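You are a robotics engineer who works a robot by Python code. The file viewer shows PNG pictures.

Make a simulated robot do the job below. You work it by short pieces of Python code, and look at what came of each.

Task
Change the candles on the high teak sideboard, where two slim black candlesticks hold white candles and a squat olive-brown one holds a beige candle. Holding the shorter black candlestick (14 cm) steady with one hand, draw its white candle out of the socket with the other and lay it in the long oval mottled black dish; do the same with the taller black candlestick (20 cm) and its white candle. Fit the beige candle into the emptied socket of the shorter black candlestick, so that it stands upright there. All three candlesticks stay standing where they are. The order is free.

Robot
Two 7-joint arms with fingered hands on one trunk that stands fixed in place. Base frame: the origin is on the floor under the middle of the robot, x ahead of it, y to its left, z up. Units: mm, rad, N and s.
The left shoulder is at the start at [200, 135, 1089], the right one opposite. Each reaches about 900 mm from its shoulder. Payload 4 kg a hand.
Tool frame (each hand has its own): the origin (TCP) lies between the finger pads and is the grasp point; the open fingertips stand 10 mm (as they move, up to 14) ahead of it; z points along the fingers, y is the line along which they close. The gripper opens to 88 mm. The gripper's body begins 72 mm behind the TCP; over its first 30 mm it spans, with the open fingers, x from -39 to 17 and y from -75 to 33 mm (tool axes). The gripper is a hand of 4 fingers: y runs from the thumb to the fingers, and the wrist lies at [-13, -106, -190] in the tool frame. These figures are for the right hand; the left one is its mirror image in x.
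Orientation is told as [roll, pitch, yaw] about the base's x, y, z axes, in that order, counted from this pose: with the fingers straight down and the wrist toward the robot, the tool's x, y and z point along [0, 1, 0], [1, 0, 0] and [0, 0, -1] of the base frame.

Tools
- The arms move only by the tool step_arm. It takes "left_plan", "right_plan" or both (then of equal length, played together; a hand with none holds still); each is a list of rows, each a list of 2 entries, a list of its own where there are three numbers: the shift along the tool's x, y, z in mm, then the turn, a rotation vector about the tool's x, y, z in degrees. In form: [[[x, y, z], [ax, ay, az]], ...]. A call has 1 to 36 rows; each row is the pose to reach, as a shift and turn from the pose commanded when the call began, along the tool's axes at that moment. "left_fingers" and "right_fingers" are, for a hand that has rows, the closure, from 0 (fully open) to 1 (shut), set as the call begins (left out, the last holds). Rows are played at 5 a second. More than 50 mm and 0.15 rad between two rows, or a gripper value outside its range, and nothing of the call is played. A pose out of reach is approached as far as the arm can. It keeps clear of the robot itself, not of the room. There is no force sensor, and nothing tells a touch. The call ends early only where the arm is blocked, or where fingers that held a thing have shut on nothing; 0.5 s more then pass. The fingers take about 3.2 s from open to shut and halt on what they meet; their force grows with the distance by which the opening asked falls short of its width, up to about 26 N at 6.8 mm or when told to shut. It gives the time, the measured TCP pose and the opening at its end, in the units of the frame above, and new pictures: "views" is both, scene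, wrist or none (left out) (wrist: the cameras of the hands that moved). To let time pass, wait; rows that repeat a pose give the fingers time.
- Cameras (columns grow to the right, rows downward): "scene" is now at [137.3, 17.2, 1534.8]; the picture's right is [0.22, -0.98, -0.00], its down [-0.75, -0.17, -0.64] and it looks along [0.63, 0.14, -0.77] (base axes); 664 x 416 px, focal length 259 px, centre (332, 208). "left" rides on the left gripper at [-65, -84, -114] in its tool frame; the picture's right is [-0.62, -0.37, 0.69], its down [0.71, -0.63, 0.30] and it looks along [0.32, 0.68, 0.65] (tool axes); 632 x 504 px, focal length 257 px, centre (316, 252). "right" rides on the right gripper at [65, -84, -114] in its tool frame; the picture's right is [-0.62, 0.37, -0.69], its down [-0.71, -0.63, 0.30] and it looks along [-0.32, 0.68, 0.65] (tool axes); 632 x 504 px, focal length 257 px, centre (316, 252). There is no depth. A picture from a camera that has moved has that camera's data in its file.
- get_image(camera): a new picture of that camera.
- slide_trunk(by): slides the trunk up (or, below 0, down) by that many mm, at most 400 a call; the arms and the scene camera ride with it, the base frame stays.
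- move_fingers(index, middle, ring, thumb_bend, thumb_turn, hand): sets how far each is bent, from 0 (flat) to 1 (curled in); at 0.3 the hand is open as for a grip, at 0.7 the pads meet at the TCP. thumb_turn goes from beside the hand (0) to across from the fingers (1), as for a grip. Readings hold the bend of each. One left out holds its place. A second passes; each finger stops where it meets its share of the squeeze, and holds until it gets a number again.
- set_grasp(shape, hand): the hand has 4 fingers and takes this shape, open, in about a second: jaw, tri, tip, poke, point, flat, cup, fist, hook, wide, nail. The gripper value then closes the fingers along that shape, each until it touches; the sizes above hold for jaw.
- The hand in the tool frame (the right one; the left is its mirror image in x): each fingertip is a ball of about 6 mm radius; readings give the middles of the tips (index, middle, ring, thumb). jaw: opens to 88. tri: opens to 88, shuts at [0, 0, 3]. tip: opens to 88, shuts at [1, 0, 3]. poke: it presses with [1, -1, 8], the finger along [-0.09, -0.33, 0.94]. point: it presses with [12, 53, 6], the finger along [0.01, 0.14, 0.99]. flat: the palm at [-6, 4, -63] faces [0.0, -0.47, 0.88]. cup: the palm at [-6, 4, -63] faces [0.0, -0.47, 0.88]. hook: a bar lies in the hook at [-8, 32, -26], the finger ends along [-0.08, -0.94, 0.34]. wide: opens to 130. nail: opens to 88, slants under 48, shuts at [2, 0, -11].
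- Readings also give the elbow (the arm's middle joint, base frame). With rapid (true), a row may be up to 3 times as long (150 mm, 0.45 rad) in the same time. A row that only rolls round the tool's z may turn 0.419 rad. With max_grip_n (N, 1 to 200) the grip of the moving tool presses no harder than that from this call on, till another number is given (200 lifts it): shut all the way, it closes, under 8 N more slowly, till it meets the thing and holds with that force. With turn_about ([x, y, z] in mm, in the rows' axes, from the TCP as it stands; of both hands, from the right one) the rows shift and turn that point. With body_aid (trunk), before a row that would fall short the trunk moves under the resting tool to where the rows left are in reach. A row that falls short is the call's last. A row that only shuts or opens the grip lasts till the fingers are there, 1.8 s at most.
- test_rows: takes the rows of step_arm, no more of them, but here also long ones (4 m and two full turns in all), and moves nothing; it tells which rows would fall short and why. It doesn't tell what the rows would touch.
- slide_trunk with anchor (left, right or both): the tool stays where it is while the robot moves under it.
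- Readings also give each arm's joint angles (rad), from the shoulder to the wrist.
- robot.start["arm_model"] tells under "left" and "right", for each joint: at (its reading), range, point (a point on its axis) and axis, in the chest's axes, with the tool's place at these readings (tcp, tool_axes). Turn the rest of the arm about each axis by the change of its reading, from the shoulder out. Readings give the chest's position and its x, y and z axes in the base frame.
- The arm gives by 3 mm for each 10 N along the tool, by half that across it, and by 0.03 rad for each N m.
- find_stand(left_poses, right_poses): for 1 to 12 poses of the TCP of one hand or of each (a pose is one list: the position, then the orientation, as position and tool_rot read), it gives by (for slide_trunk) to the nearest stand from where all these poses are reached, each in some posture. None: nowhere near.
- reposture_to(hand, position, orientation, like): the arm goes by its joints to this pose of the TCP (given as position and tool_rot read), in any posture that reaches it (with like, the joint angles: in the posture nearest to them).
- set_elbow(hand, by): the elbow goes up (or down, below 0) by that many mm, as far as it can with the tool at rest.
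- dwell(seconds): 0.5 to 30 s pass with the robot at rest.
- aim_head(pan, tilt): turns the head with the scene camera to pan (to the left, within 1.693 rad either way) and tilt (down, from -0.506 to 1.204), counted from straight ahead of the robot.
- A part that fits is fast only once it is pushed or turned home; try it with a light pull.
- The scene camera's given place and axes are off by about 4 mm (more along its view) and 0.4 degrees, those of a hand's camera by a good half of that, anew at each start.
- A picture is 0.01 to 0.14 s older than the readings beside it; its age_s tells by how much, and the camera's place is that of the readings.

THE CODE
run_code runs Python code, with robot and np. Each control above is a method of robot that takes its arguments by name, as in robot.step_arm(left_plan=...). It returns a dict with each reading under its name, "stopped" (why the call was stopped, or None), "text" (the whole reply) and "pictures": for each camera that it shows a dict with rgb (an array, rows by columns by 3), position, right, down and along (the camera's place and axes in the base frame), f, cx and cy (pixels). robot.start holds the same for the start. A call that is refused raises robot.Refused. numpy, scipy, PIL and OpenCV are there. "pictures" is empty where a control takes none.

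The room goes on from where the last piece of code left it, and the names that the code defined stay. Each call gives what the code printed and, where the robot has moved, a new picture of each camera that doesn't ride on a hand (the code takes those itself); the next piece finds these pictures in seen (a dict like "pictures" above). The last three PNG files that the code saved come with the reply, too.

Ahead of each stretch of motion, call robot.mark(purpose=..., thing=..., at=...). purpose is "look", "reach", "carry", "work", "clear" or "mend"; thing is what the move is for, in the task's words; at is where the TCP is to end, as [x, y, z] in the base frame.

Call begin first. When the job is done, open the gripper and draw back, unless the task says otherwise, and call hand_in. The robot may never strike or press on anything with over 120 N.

Request:
begin()

```text
The code runs in /workdir/runs/start0.
time_s: 0.0
left_position: [448.1, 287.8, 1262.8]
left_tool_rot: [-0.001, 0.001, -0.002]
left_finger_gap: 87.8
left_shape: jaw
left_bend: [0.3, 0.3, 0.3, 0.3, 0.97]
left_fingertips: [[-4.7, 48.9, 2.1], [9.0, 50.0, 3.1], [23.3, 50.1, -0.3], [-0.2, -50.2, 1.1]]
left_joint angles: [0.042, -0.487, -0.487, 2.028, 0.115, 0.99, -0.579]
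left_elbow: [56.8, 146.6, 1424.9]
right_position: [540.1, -79.0, 1321.4]
right_tool_rot: [0.0, 0.002, 0.0]
right_finger_gap: 87.7
right_shape: jaw
right_bend: [0.3, 0.3, 0.3, 0.3, 0.97]
right_fingertips: [[5.0, 48.9, 2.3], [-8.7, 50.0, 2.9], [-22.7, 49.9, 0.5], [-0.5, -50.2, 0.7]]
right_joint angles: [0.014, -0.319, 0.131, 1.785, -0.038, 1.033, 0.133]
right_elbow: [122.2, -129.6, 1443.2]
trunk travel left (down, up): [-544.0, 226.0]
chest position: [201.1, 0.2, 1088.4]
chest axes: [[1.0, 0.0, -0.0008], [0.0, 1.0, -0.0001], [0.0008, 0.0001, 1.0]]
head pan, tilt: [0.218, 0.871]
at 0 s; pictures: scene
```

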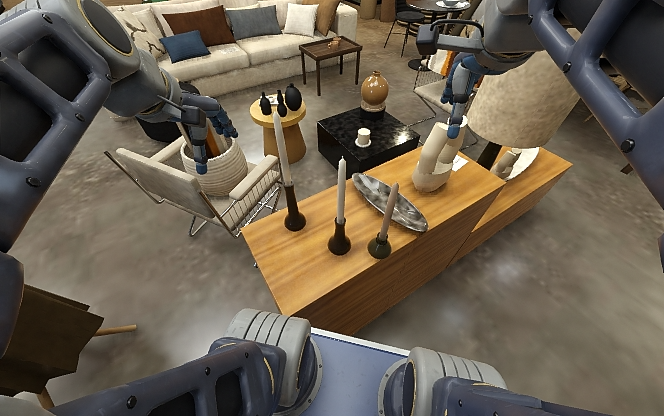

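```python
from PIL import Image
import json
s=robot.start
print(s.keys())
print(json.dumps(s['arm_model'],default=lambda o:np.array(o).tolist()))
P0={}
for c in ['scene','left','right']:
    r=robot.get_image(camera=c)
    p=r['pictures'][c]
    P0[c]=p
    print(c,{k:v for k,v in p.items() if k!='rgb'})
    im=Image.fromarray(p['rgb']); im.resize((im.width*2,im.height*2),Image.LANCZOS).save(c+'.png')
```

```text
dict_keys(['stopped', 'text', 'time_s', 'left_position', 'left_tool_rot', 'left_finger_gap', 'left_shape', 'left_bend', 'left_fingertips', 'left_joint angles', 'left_elbow', 'right_position', 'right_tool_rot', 'right_finger_gap', 'right_shape', 'right_bend', 'right_fingertips', 'right_joint angles', 'right_elbow', 'trunk travel left (down, up)', 'chest position', 'chest axes', 'head pan, tilt', 'pictures', 'arm_model'])
{"left": {"at": [0.04259, -0.4873, -0.48625, 2.0272, 0.11537, 0.98943, -0.57962], "range": [[-2.16421, 2.16421], [-1.46608, 2.05949], [-2.56563, 2.56563], [0.03491, 2.56563], [-2.86234, 2.86234], [-2.00713, 2.00713], [-3.00197, 3.00197]], "point": [[-0.8, 134.9, -149.5], [-0.9, 134.9, 0.5], [-51.6, 132.7, 96.0], [-141.6, 146.2, 334.1], [-53.9, 200.5, 368.5], [139.3, 299.9, 364.8], [181.5, 300.0, 308.9]], "axis": [[-0.0008, -0.0001, 1.0], [-0.0425, 0.9991, 0.0001], [0.4686, 0.02, -0.8832], [-0.45, 0.8657, -0.2191], [-0.8889, -0.4578, 0.017], [-0.4372, 0.8367, -0.3299], [-0.6025, -0.0001, 0.7981]], "slides": [false, false, false, false, false, false, false], "tcp": [245.4, 287.4, 175.1], "tool_axes": [[0.0, 1.0, 0.0001], [1.0, 0.0, 0.0009], [0.0009, 0.0001, -1.0]]}, "right": {"at": [0.01344, -0.32009, 0.1309, 1.78512, -0.03892, 1.03289, 0.13334], "range": [[-2.16421, 2.16421], [-1.46608, 2.05949], [-2.56563, 2.56563], [0.03491, 2.56563], [-2.86234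, 2.86234], [-2.00713, 2.00713], [-3.00197, 3.00197]], "point": [[-0.8, -135.1, -149.6], [-0.9, -135.1, 0.4], [-35.0, -134.7, 103.0], [-79.7, -129.3, 354.0], [17.4, -116.5, 401.4], [232.1, -91.7, 423.9], [274.2, -91.7, 368.0]], "axis": [[0.0008, 0.0001, -1.0], [0.0134, 0.9999, 0.0001], [-0.3154, 0.0041, 0.9489], [-0.1106, 0.993, -0.0411], [0.988, 0.1143, 0.1037], [-0.1063, 0.9911, -0.0797], [0.6023, 0.0004, -0.7982]], "slides": [false, false, false, false, false, false, false], "tcp": [338.1, -79.0, 234.2], "tool_axes": [[-0.0001, 1.0, 0.0004], [1.0, 0.0001, 0.0007], [0.0007, 0.0004, -1.0]]}}
scene {'position': array([ 137.3,   17.2, 1534.8]), 'right': array([ 2.172e-01, -9.761e-01, -1.000e-04]), 'down': array([-0.7467, -0.1661, -0.644 ]), 'along': array([ 0.6286,  0.1399, -0.765 ]), 'f': 259.3, 'cx': 332.0, 'cy': 208.0, 'age_s': 0.051}
left {'position': array([ 365. ,  221.9, 1376.2]), 'right': array([-0.3704, -0.6199, -0.6918]), 'down': array([-0.6294,  0.7152, -0.3038]), 'along': array([ 0.6831,  0.3229, -0.6551]), 'f': 257.2, 'cx': 316.0, 'cy': 252.0, 'age_s': 0.038}
right {'position': array([ 457.4,  -14.8, 1436. ]), 'right': array([ 0.3692, -0.6201,  0.6923]), 'down': array([-0.6306, -0.7143, -0.3035]), 'along': array([ 0.6826, -0.3245, -0.6547]), 'f': 257.2, 'cx': 316.0, 'cy': 252.0, 'age_s': 0.05}
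at 0 s; pictures: scene.png, left.png, right.png
```

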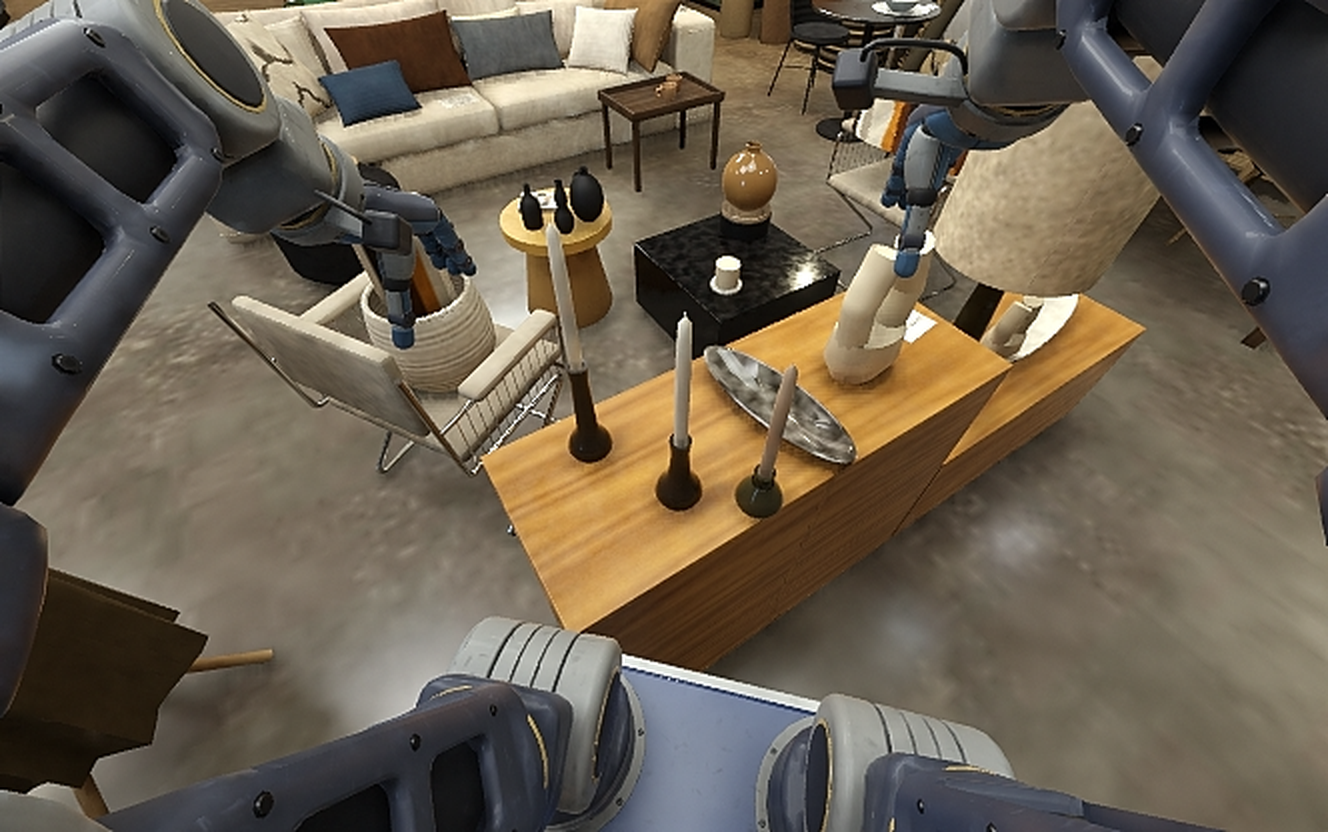

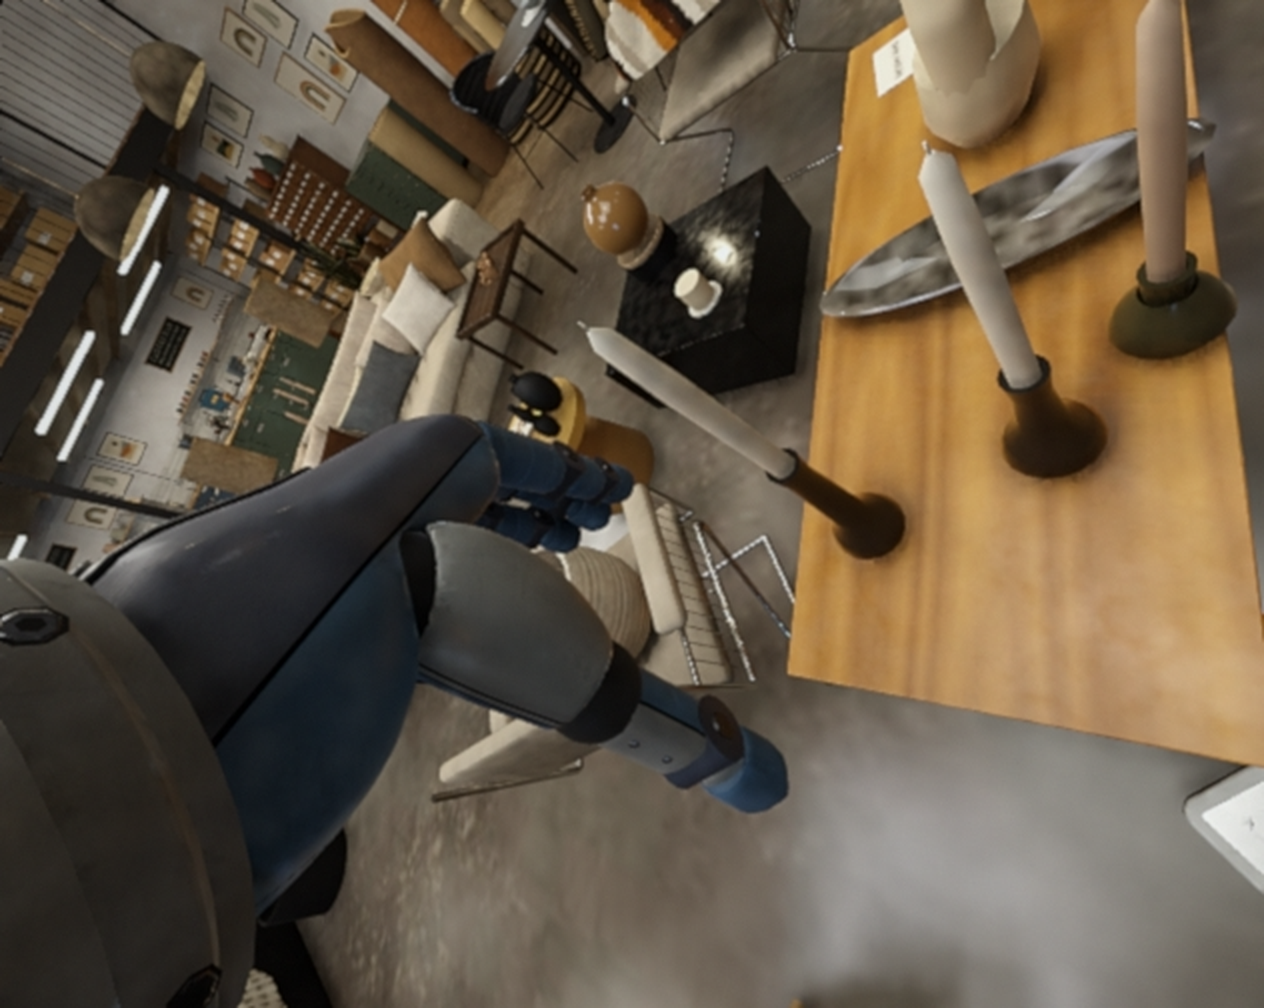

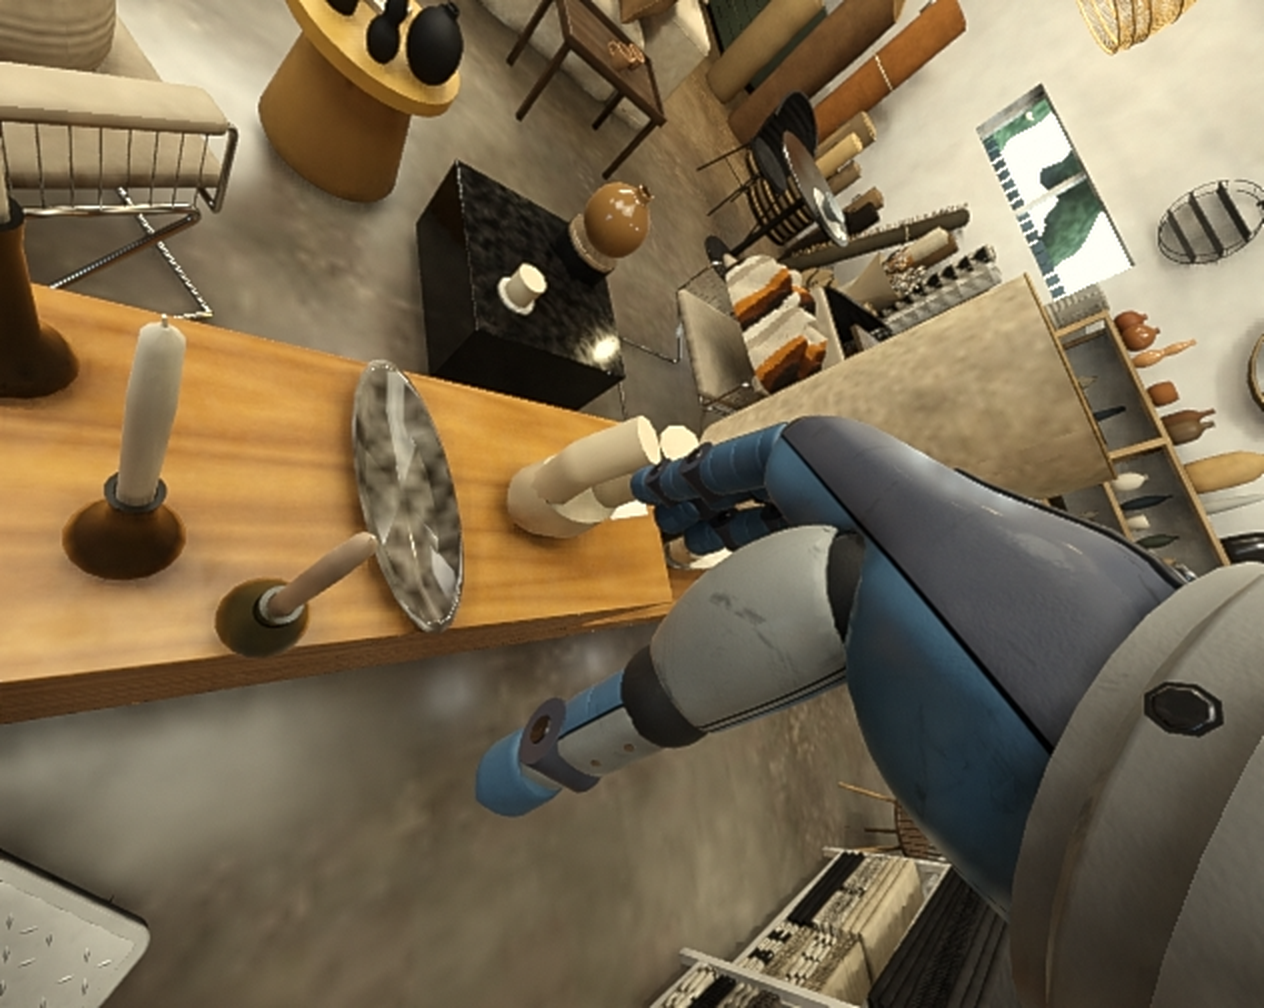

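```python
from PIL import ImageDraw
def crop(p,box,sc,name,grid=10,pts=None):
    im=Image.fromarray(p['rgb']).crop(box)
    im=im.resize((im.width*sc,im.height*sc),Image.BICUBIC)
    d=ImageDraw.Draw(im)
    if grid:
        for x in range((box[0]//grid+1)*grid,box[2],grid):
            X=(x-box[0])*sc; d.line([(X,0),(X,8)],fill=(0,255,0)); 
            if x%(2*grid)==0:d.text((X+2,8),str(x),fill=(0,255,0))
        for y in range((box[1]//grid+1)*grid,box[3],grid):
            Y=(y-box[1])*sc; d.line([(0,Y),(8,Y)],fill=(0,255,0)); 
            if y%(2*grid)==0:d.text((10,Y-4),str(y),fill=(0,255,0))
        for x in range((box[0]//grid+1)*grid,box[2],grid):
            for y in range((box[1]//grid+1)*grid,box[3],grid):
                X=(x-box[0])*sc;Y=(y-box[1])*sc; d.point([(X,Y),(X+1,Y),(X,Y+1),(X-1,Y),(X,Y-1)],fill=(0,255,0))
    if pts is not None:
        for q in pts:
            X=(q[0]-box[0])*sc;Y=(q[1]-box[1])*sc
            d.ellipse([X-1,Y-1,X+1,Y+1],fill=(255,0,0))
    im.save(name); return im
crop(P0['scene'],(230,100,450,280),6,'a.png')
crop(P0['left'],(280,0,632,300),4,'b.png')
crop(P0['right'],(0,80,260,340),5,'c.png')
```

```text
at 0 s; pictures: a.png, b.png, c.png
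```

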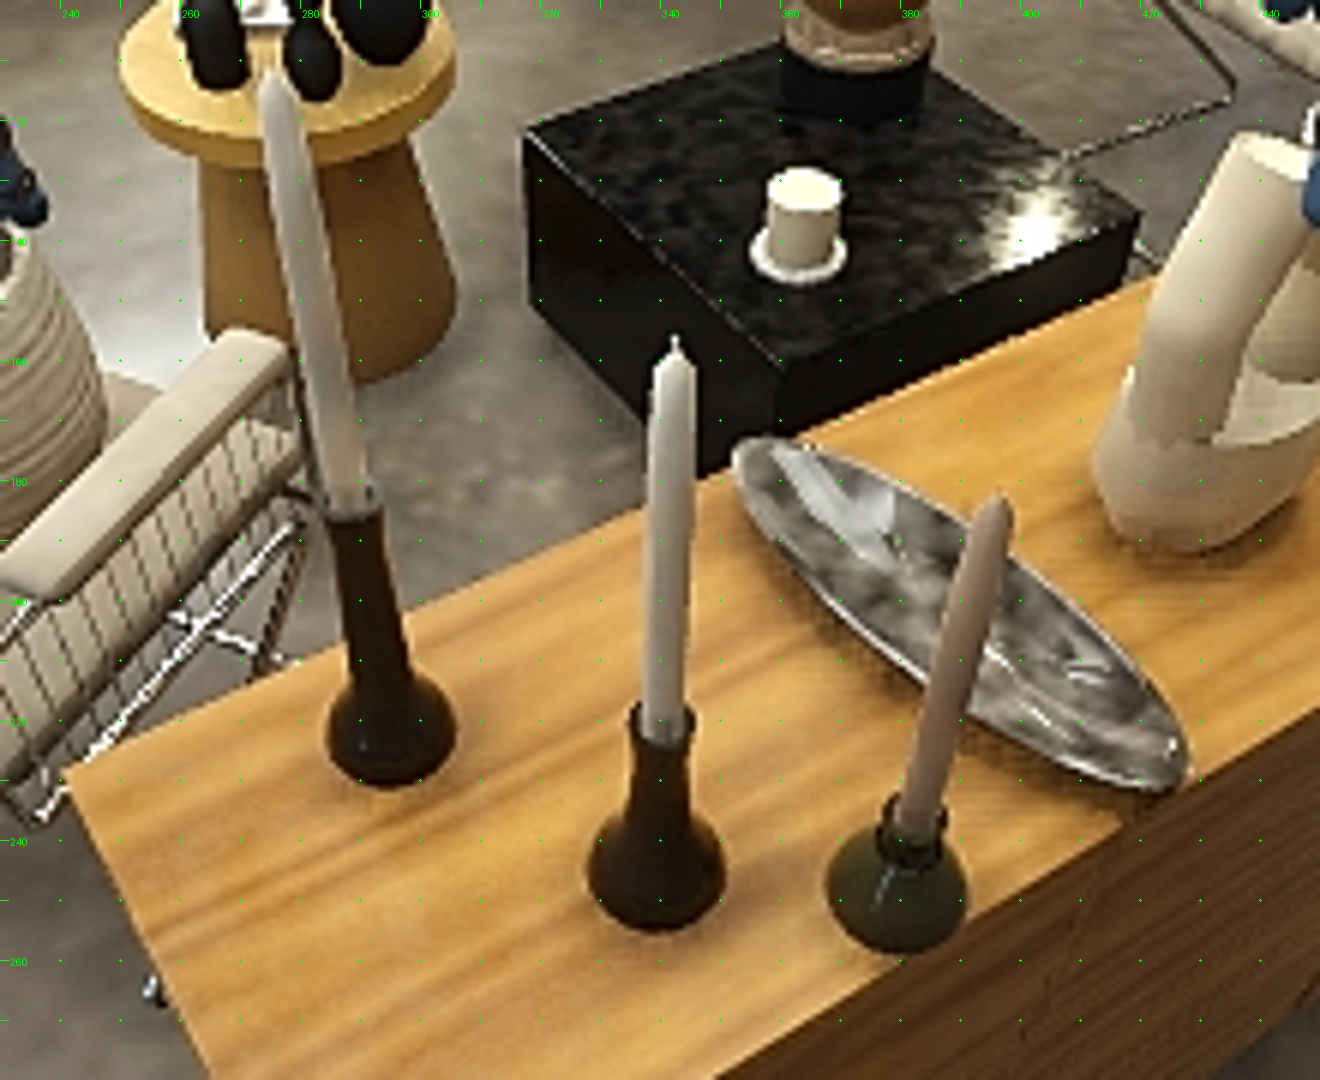

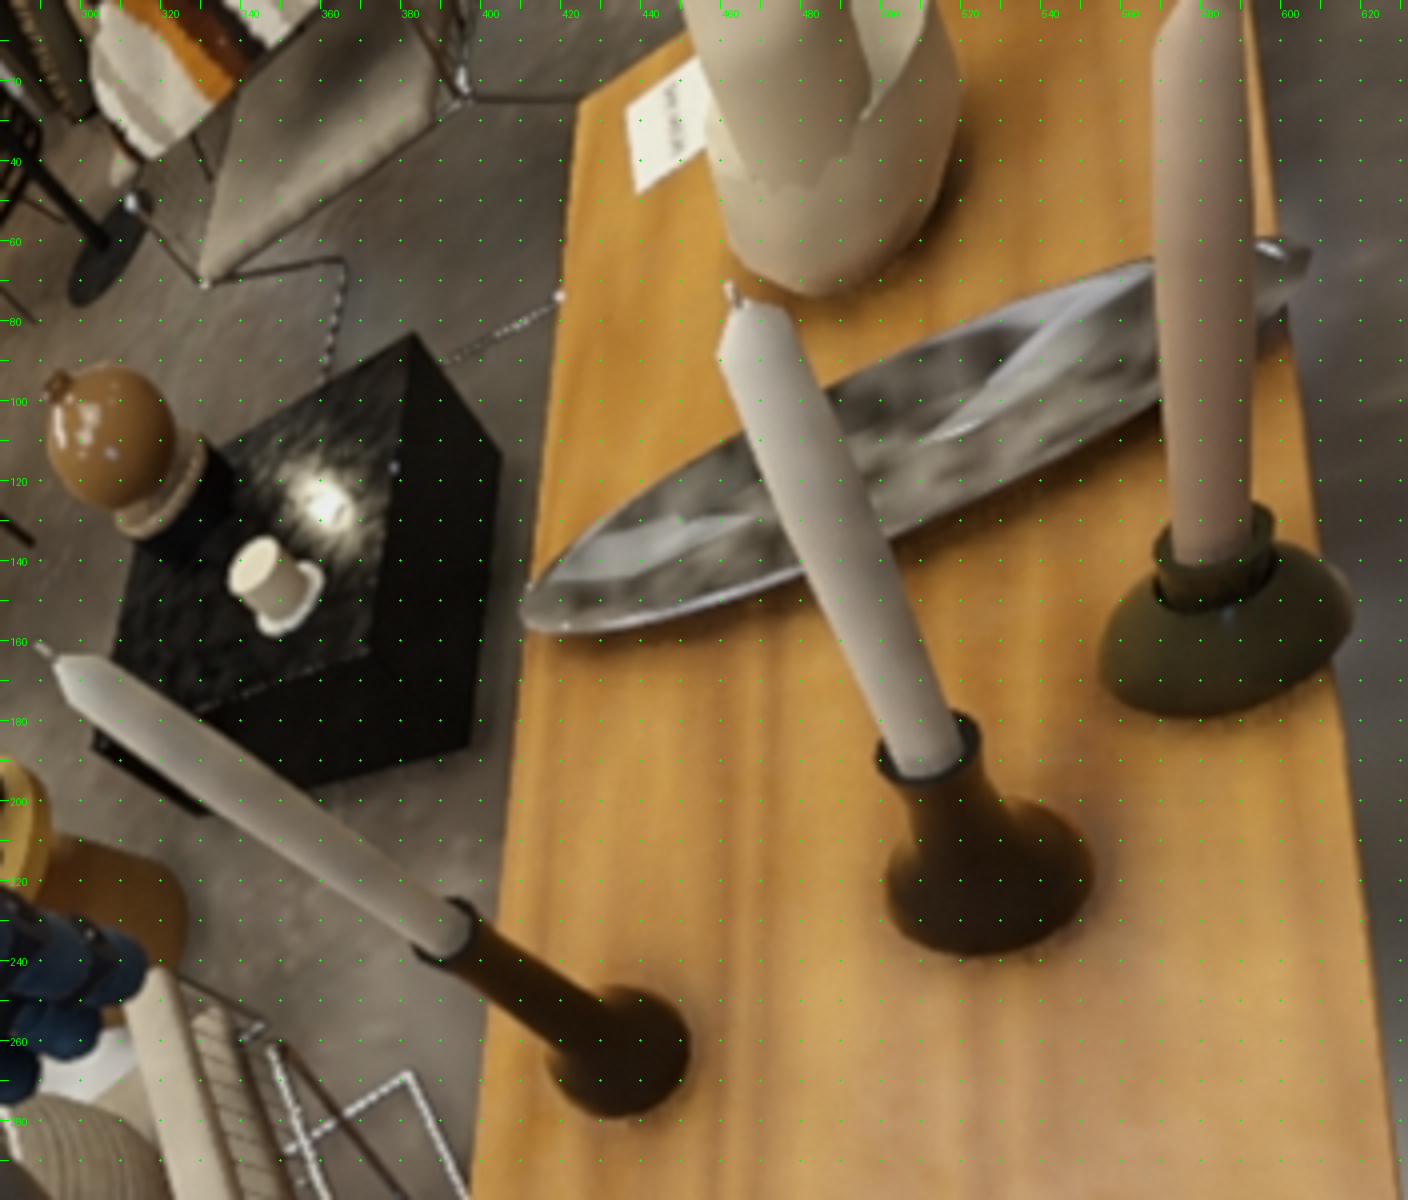

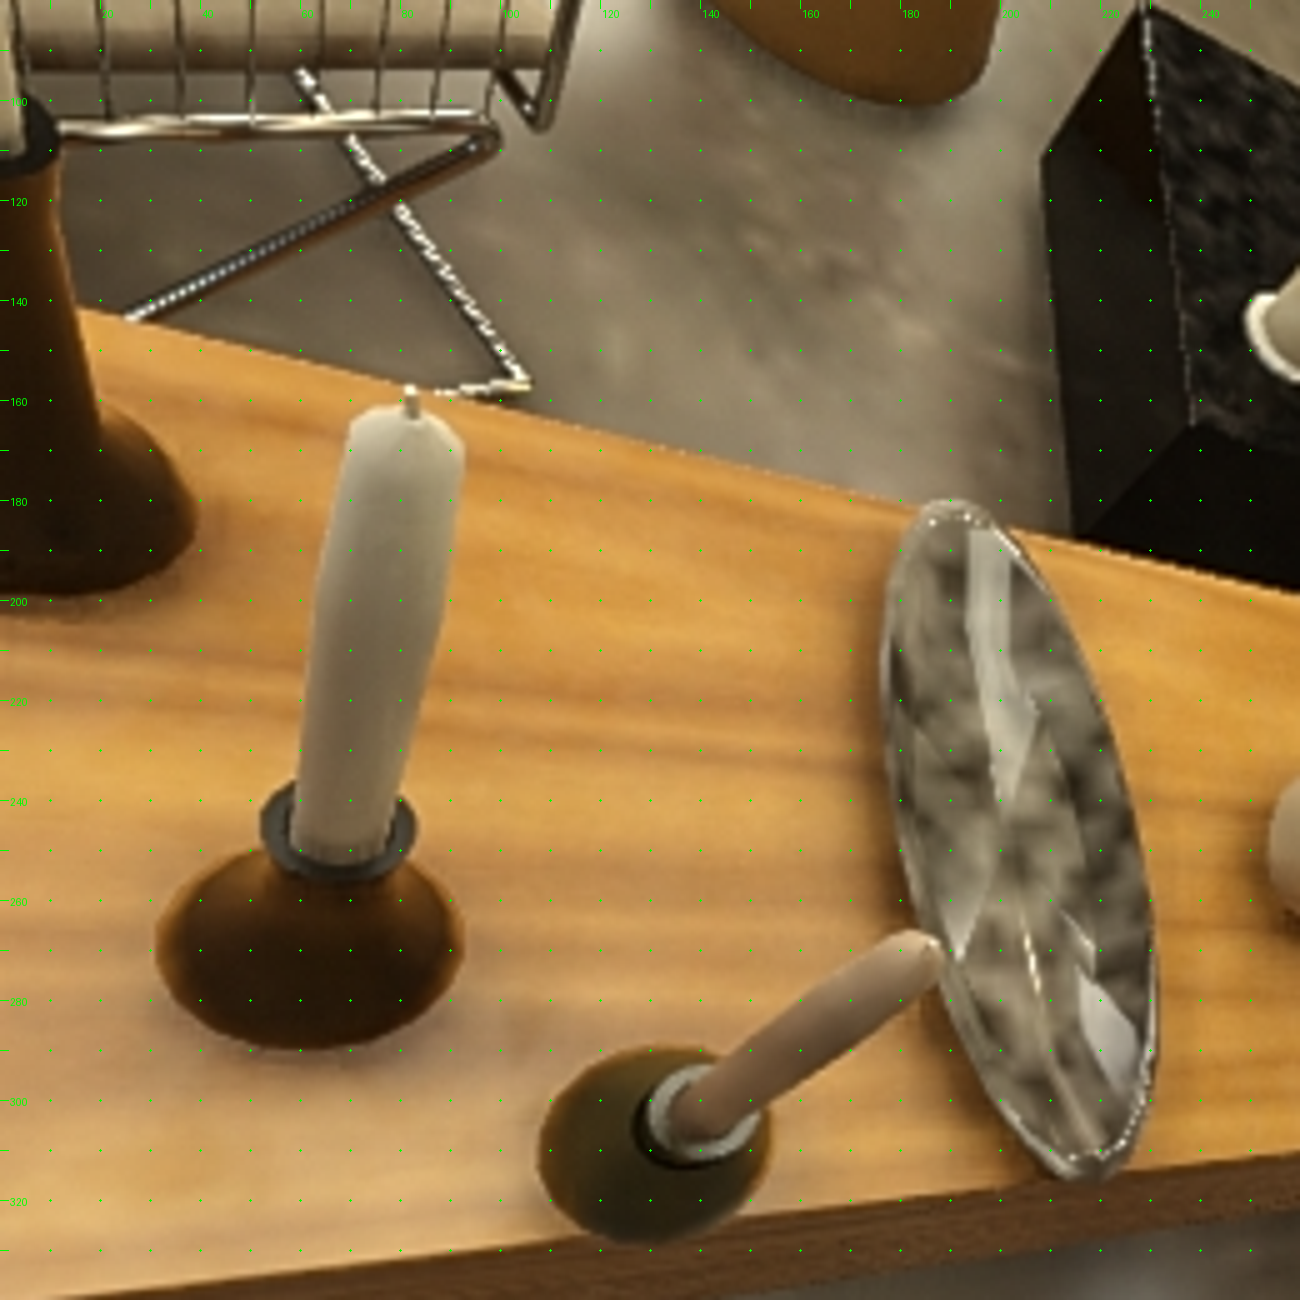

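```python
np.set_printoptions(precision=1,suppress=True,linewidth=160)
def ray(p,u,v):
    d=p['along']+p['right']*(u-p['cx'])/p['f']+p['down']*(v-p['cy'])/p['f']
    return np.array(p['position'],float),d/np.linalg.norm(d)
def proj(p,X):
    X=np.array(X,float)-p['position']; z=X@p['along']
    return np.stack([p['cx']+p['f']*(X@p['right'])/z,p['cy']+p['f']*(X@p['down'])/z],-1)
def tri(obs):
    A=np.zeros((3,3));b=np.zeros(3)
    for p,u,v in obs:
        o,d=ray(p,u,v);M=np.eye(3)-np.outer(d,d);A+=M;b+=M@o
    X=np.linalg.solve(A,b)
    return X,[ (proj(p,X)-[u,v]).round(1).tolist() for p,u,v in obs]
def onz(p,u,v,z):
    o,d=ray(p,u,v);return o+d*(z-o[2])/d[2]
S=lambda x,y:(P0['scene'],230+x/6,100+y/6)
L=lambda x,y:(P0['left'],280+x/4,y/4)
R=lambda x,y:(P0['right'],x/5,80+y/5)
pts={'short wick':[S(675,337),L(728,284),R(411,386)],
'short tip':[S(675,355),L(740,308),R(411,417)],
'short rim':[S(662,722),L(928,748),R(338,828)],
'short base':[S(656,872),L(990,876),R(310,945)],
'tall tip':[S(274,78),L(57,660)],
'tall rim':[S(352,501),L(444,932),R(-15,135)],
'tall base':[S(392,730),L(619,1051)],
'beige tip':[S(1000,497),R(930,942)],
'beige rim':[S(915,818),L(1213,540),R(702,1110)],
'beige base':[S(897,885),L(1225,630),R(655,1145)],
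'dish far':[S(738,445),L(520,605),R(945,500)],
'dish near':[S(1180,783),L(1312,255),R(1090,1180)],
'corner far left':[S(62,770),(P0['left'],788/2,674/2)],
'corner far right':[(P0['scene'],455,130),L(580,101)],
'corner near right':[(P0['scene'],1012/2,365/2),(P0['right'],672/2,602/2)],
'vase top':[S(1275,155),(P0['right'],648/2,440/2)],
}
for k,o in pts.items(): print(k,*tri(o))
```

```text
short wick [ 584.6   94.5 1175.6] [[-0.5, -1.0], [0.0, 0.8], [0.7, 3.0]]
short tip [ 584.8   93.9 1167.1] [[-0.4, -1.0], [0.2, 0.9], [0.6, 2.4]]
short rim [584.5  93.1 943.3] [[-0.3, -0.3], [-0.4, 0.2], [0.3, 1.2]]
short base [581.4  92.2 816.8] [[-0.1, -0.8], [-0.7, 0.9], [0.3, 1.8]]
tall tip [ 643.1  261.5 1225. ] [[-0.2, -1.3], [2.2, 1.1]]
tall rim [648.  262.9 994.4] [[-0.1, -0.5], [0.4, 0.5], [0.5, 0.8]]
tall base [641.4 259.9 814. ] [[0.1, -0.0], [0.0, 0.1]]
beige tip [ 608.1  -35.4 1097.1] [[-0.8, -0.2], [1.0, 1.1]]
beige rim [599.4 -35.5 881.8] [[-0.2, -0.4], [-1.2, 0.6], [0.0, 1.5]]
beige base [595.1 -34.9 823. ] [[-0.2, -0.1], [-1.2, 0.0], [-0.1, 1.2]]
dish far [891.2 100.7 849.7] [[0.1, -1.0], [0.5, 1.0], [-0.0, 0.7]]
dish near [ 687.9 -178.7  834.1] [[-0.4, -0.5], [-1.7, 0.9], [0.2, 1.7]]
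corner far left [582.4 443.7 798.4] [[-0.1, 0.1], [0.0, -0.2]]
corner far right [1497.1 -371.8  693.1] [[-1.8, 4.6], [-3.7, -5.6]]
corner near right [1034.  -510.7  793. ] [[0.2, -0.1], [-0.1, -0.0]]
vase top [ 927.9 -168.6 1072.6] [[0.6, -0.2], [-0.6, -0.3]]
at 0 s; pictures: none, as the robot has not moved
```

```python
from scipy.spatial.transform import Rotation as Rot
AM={h:{k:np.array(v,float) for k,v in s['arm_model'][h].items()} for h in ['left','right']}
CH0=np.array(s['chest position'],float)
R0=np.array([[0,1,0],[1,0,0],[0,0,-1.]]).T
def rpy2R(r): return Rot.from_euler('xyz',r).as_matrix()@R0
def R2rpy(Rm): return Rot.from_matrix(Rm@R0.T).as_euler('xyz')
def rodr(a,t):
    a=a/np.linalg.norm(a);K=np.array([[0,-a[2],a[1]],[a[2],0,-a[0]],[-a[1],a[0],0]])
    return np.eye(3)+np.sin(t)*K+(1-np.cos(t))*K@K
def fk(h,q,ch=CH0):
    m=AM[h];Rm=np.eye(3);t=np.zeros(3);P=[];A=[]
    for i in range(7):
        P.append(Rm@m['point'][i]+t+ch);A.append(Rm@m['axis'][i])
        Ri=rodr(m['axis'][i],q[i]-m['at'][i]);ti=m['point'][i]-Ri@m['point'][i]
        t=Rm@ti+t;Rm=Rm@Ri
    return Rm@m['tcp']+t+ch,Rm@m['tool_axes'].T,np.array(P),np.array(A)
for h in AM:
    p,Rm,P,A=fk(h,AM[h]['at'])
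    print(h,p);print(P);print('in tool',(P-p)@Rm)
    p,Rm,P,A=fk(h,np.zeros(7));print('zero',p);print(P);print(A.round(2))
im=Image.fromarray(P0['scene']['rgb']).resize((1328,832),Image.LANCZOS);d=ImageDraw.Draw(im)
for h in AM:
    p,Rm,P,A=fk(h,AM[h]['at'])
    for X in list(P)+[p,P0[h]['position']]:
        z=(X-P0['scene']['position'])@P0['scene']['along']
        if z<20: continue
        u=proj(P0['scene'],X)*2
        d.ellipse([u[0]-4,u[1]-4,u[0]+4,u[1]+4],fill=(255,0,0))
    for X,a,r in [(P[6],A[6],45),(P[6]+(P[6]-P[5])*0.6,A[6],35),(P[5],A[6],50),(P[1],A[1],60)]:
        e1=np.cross(a,[0.3,0.2,1]);e1/=np.linalg.norm(e1);e2=np.cross(a,e1)
        for t in np.linspace(0,6.28,60):
            u=proj(P0['scene'],X+r*(np.cos(t)*e1+np.sin(t)*e2))*2
            d.ellipse([u[0]-1,u[1]-1,u[0]+1,u[1]+1],fill=(0,255,0))
im.save('a.png')
for uv in [(563/2,628/2),(481/2,457/2),(1012/2,365/2)]: print(onz(P0['scene'],*uv,800))
```

```text
left [ 446.5  287.6 1263.5]
[[ 200.3  135.1  938.9]
 [ 200.2  135.1 1088.9]
 [ 149.5  132.9 1184.4]
 [  59.5  146.4 1422.5]
 [ 147.2  200.7 1456.9]
 [ 340.4  300.1 1453.2]
 [ 382.6  300.2 1397.3]]
in tool [[-152.5 -246.5  324.4]
 [-152.5 -246.5  174.4]
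 [-154.7 -297.1   78.8]
 [-141.2 -386.9 -159.4]
 [ -86.9 -299.1 -193.7]
 [  12.5 -105.9 -189.8]
 [  12.6  -63.8 -133.9]]
zero [ 229.   122.3 1984.1]
[[ 200.3  135.1  938.9]
 [ 200.2  135.1 1088.9]
 [ 200.1  135.1 1197. ]
 [ 236.9  135.  1449.3]
 [ 199.8  135.  1551.5]
 [ 199.6  134.9 1768.8]
 [ 199.5  135.  1838.8]]
[[-0. -0.  1.]
 [ 0.  1.  0.]
 [ 0.  0. -1.]
 [-0.  1.  0.]
 [ 0.  0. -1.]
 [-0.  1.  0.]
 [ 0.  0. -1.]]
right [ 539.2  -78.8 1322.6]
[[ 200.3 -134.9  938.8]
 [ 200.2 -134.9 1088.8]
 [ 166.1 -134.5 1191.4]
 [ 121.4 -129.1 1442.4]
 [ 218.5 -116.3 1489.8]
 [ 433.2  -91.5 1512.3]
 [ 475.3  -91.5 1456.4]]
in tool [[ -56.2 -339.2  383.5]
 [ -56.2 -339.2  233.5]
 [ -55.7 -373.2  130.9]
 [ -50.2 -417.7 -120.1]
 [ -37.4 -320.6 -167.4]
 [ -12.6 -105.9 -189.8]
 [ -12.6  -63.8 -133.8]]
zero [ 229.2 -122.4 1984.1]
[[ 200.3 -134.9  938.8]
 [ 200.2 -134.9 1088.8]
 [ 200.1 -135.  1196.9]
 [ 236.9 -135.  1449.3]
 [ 199.8 -135.  1551.5]
 [ 199.7 -135.  1768.8]
 [ 199.7 -135.1 1838.8]]
[[ 0.  0. -1.]
 [-0.  1.  0.]
 [-0. -0.  1.]
 [-0.  1.  0.]
 [-0. -0.  1.]
 [-0.  1.  0.]
 [-0. -0.  1.]]
[338.1 204.5 800. ]
[581.2 441.6 800. ]
[1025.  -505.1  800. ]
at 0 s; pictures: a.png
```

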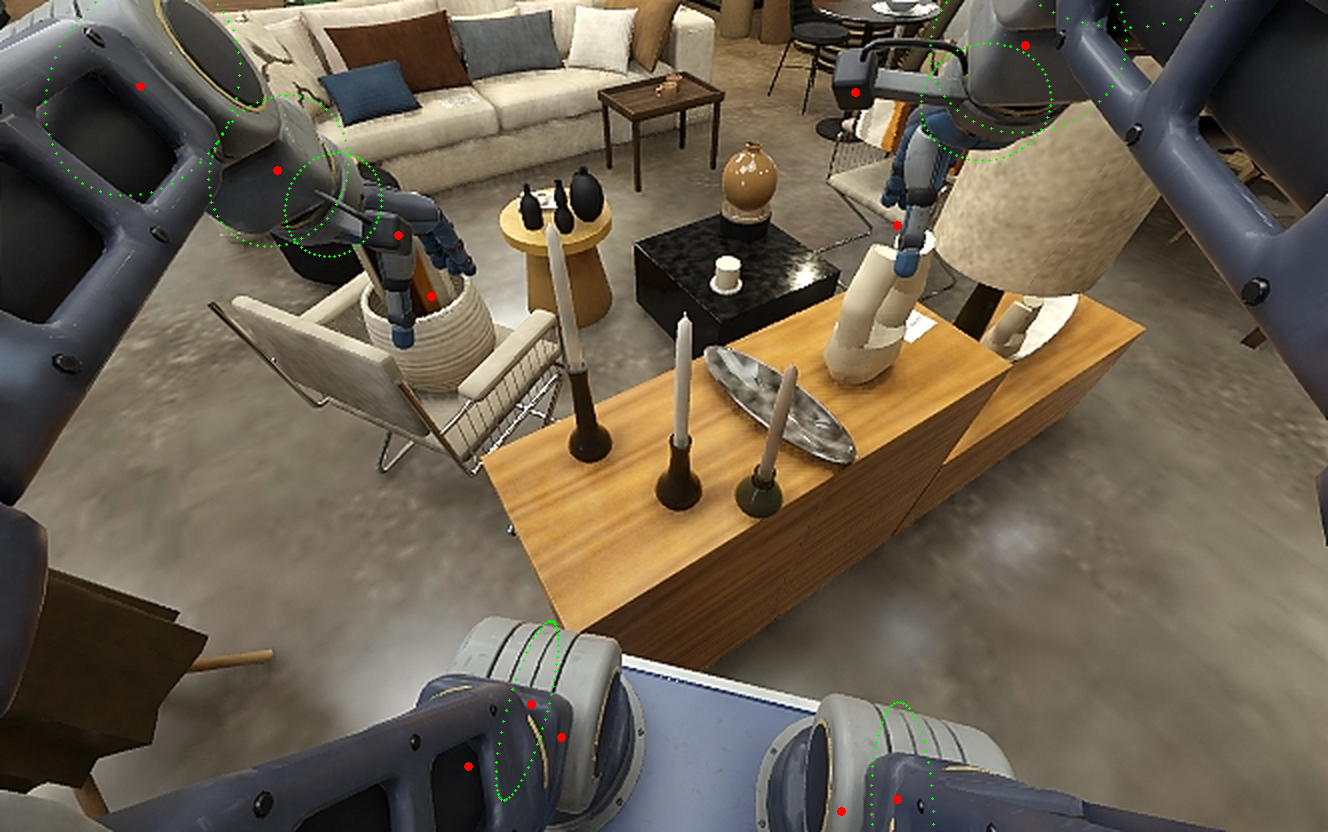

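```python
def avg_img(c,n=6):
    ps=[robot.get_image(camera=c)['pictures'][c] for _ in range(n)]
    p=dict(ps[-1]);p['rgb']=np.mean([q['rgb'].astype(float) for q in ps],0).round().astype(np.uint8)
    return p
r=robot.get_image(camera='scene');print(r['text']); print(np.abs(r['pictures']['scene']['rgb'].astype(int)-P0['scene']['rgb']).mean())
crop(P0['scene'],(340,160,440,265),12,'a.png')
crop(P0['left'],(400,0,632,190),6,'b.png')
crop(P0['right'],(100,170,250,335),8,'c.png')
```

```text
taken
0.8282046455050973
at 0 s; pictures: a.png, b.png, c.png
```

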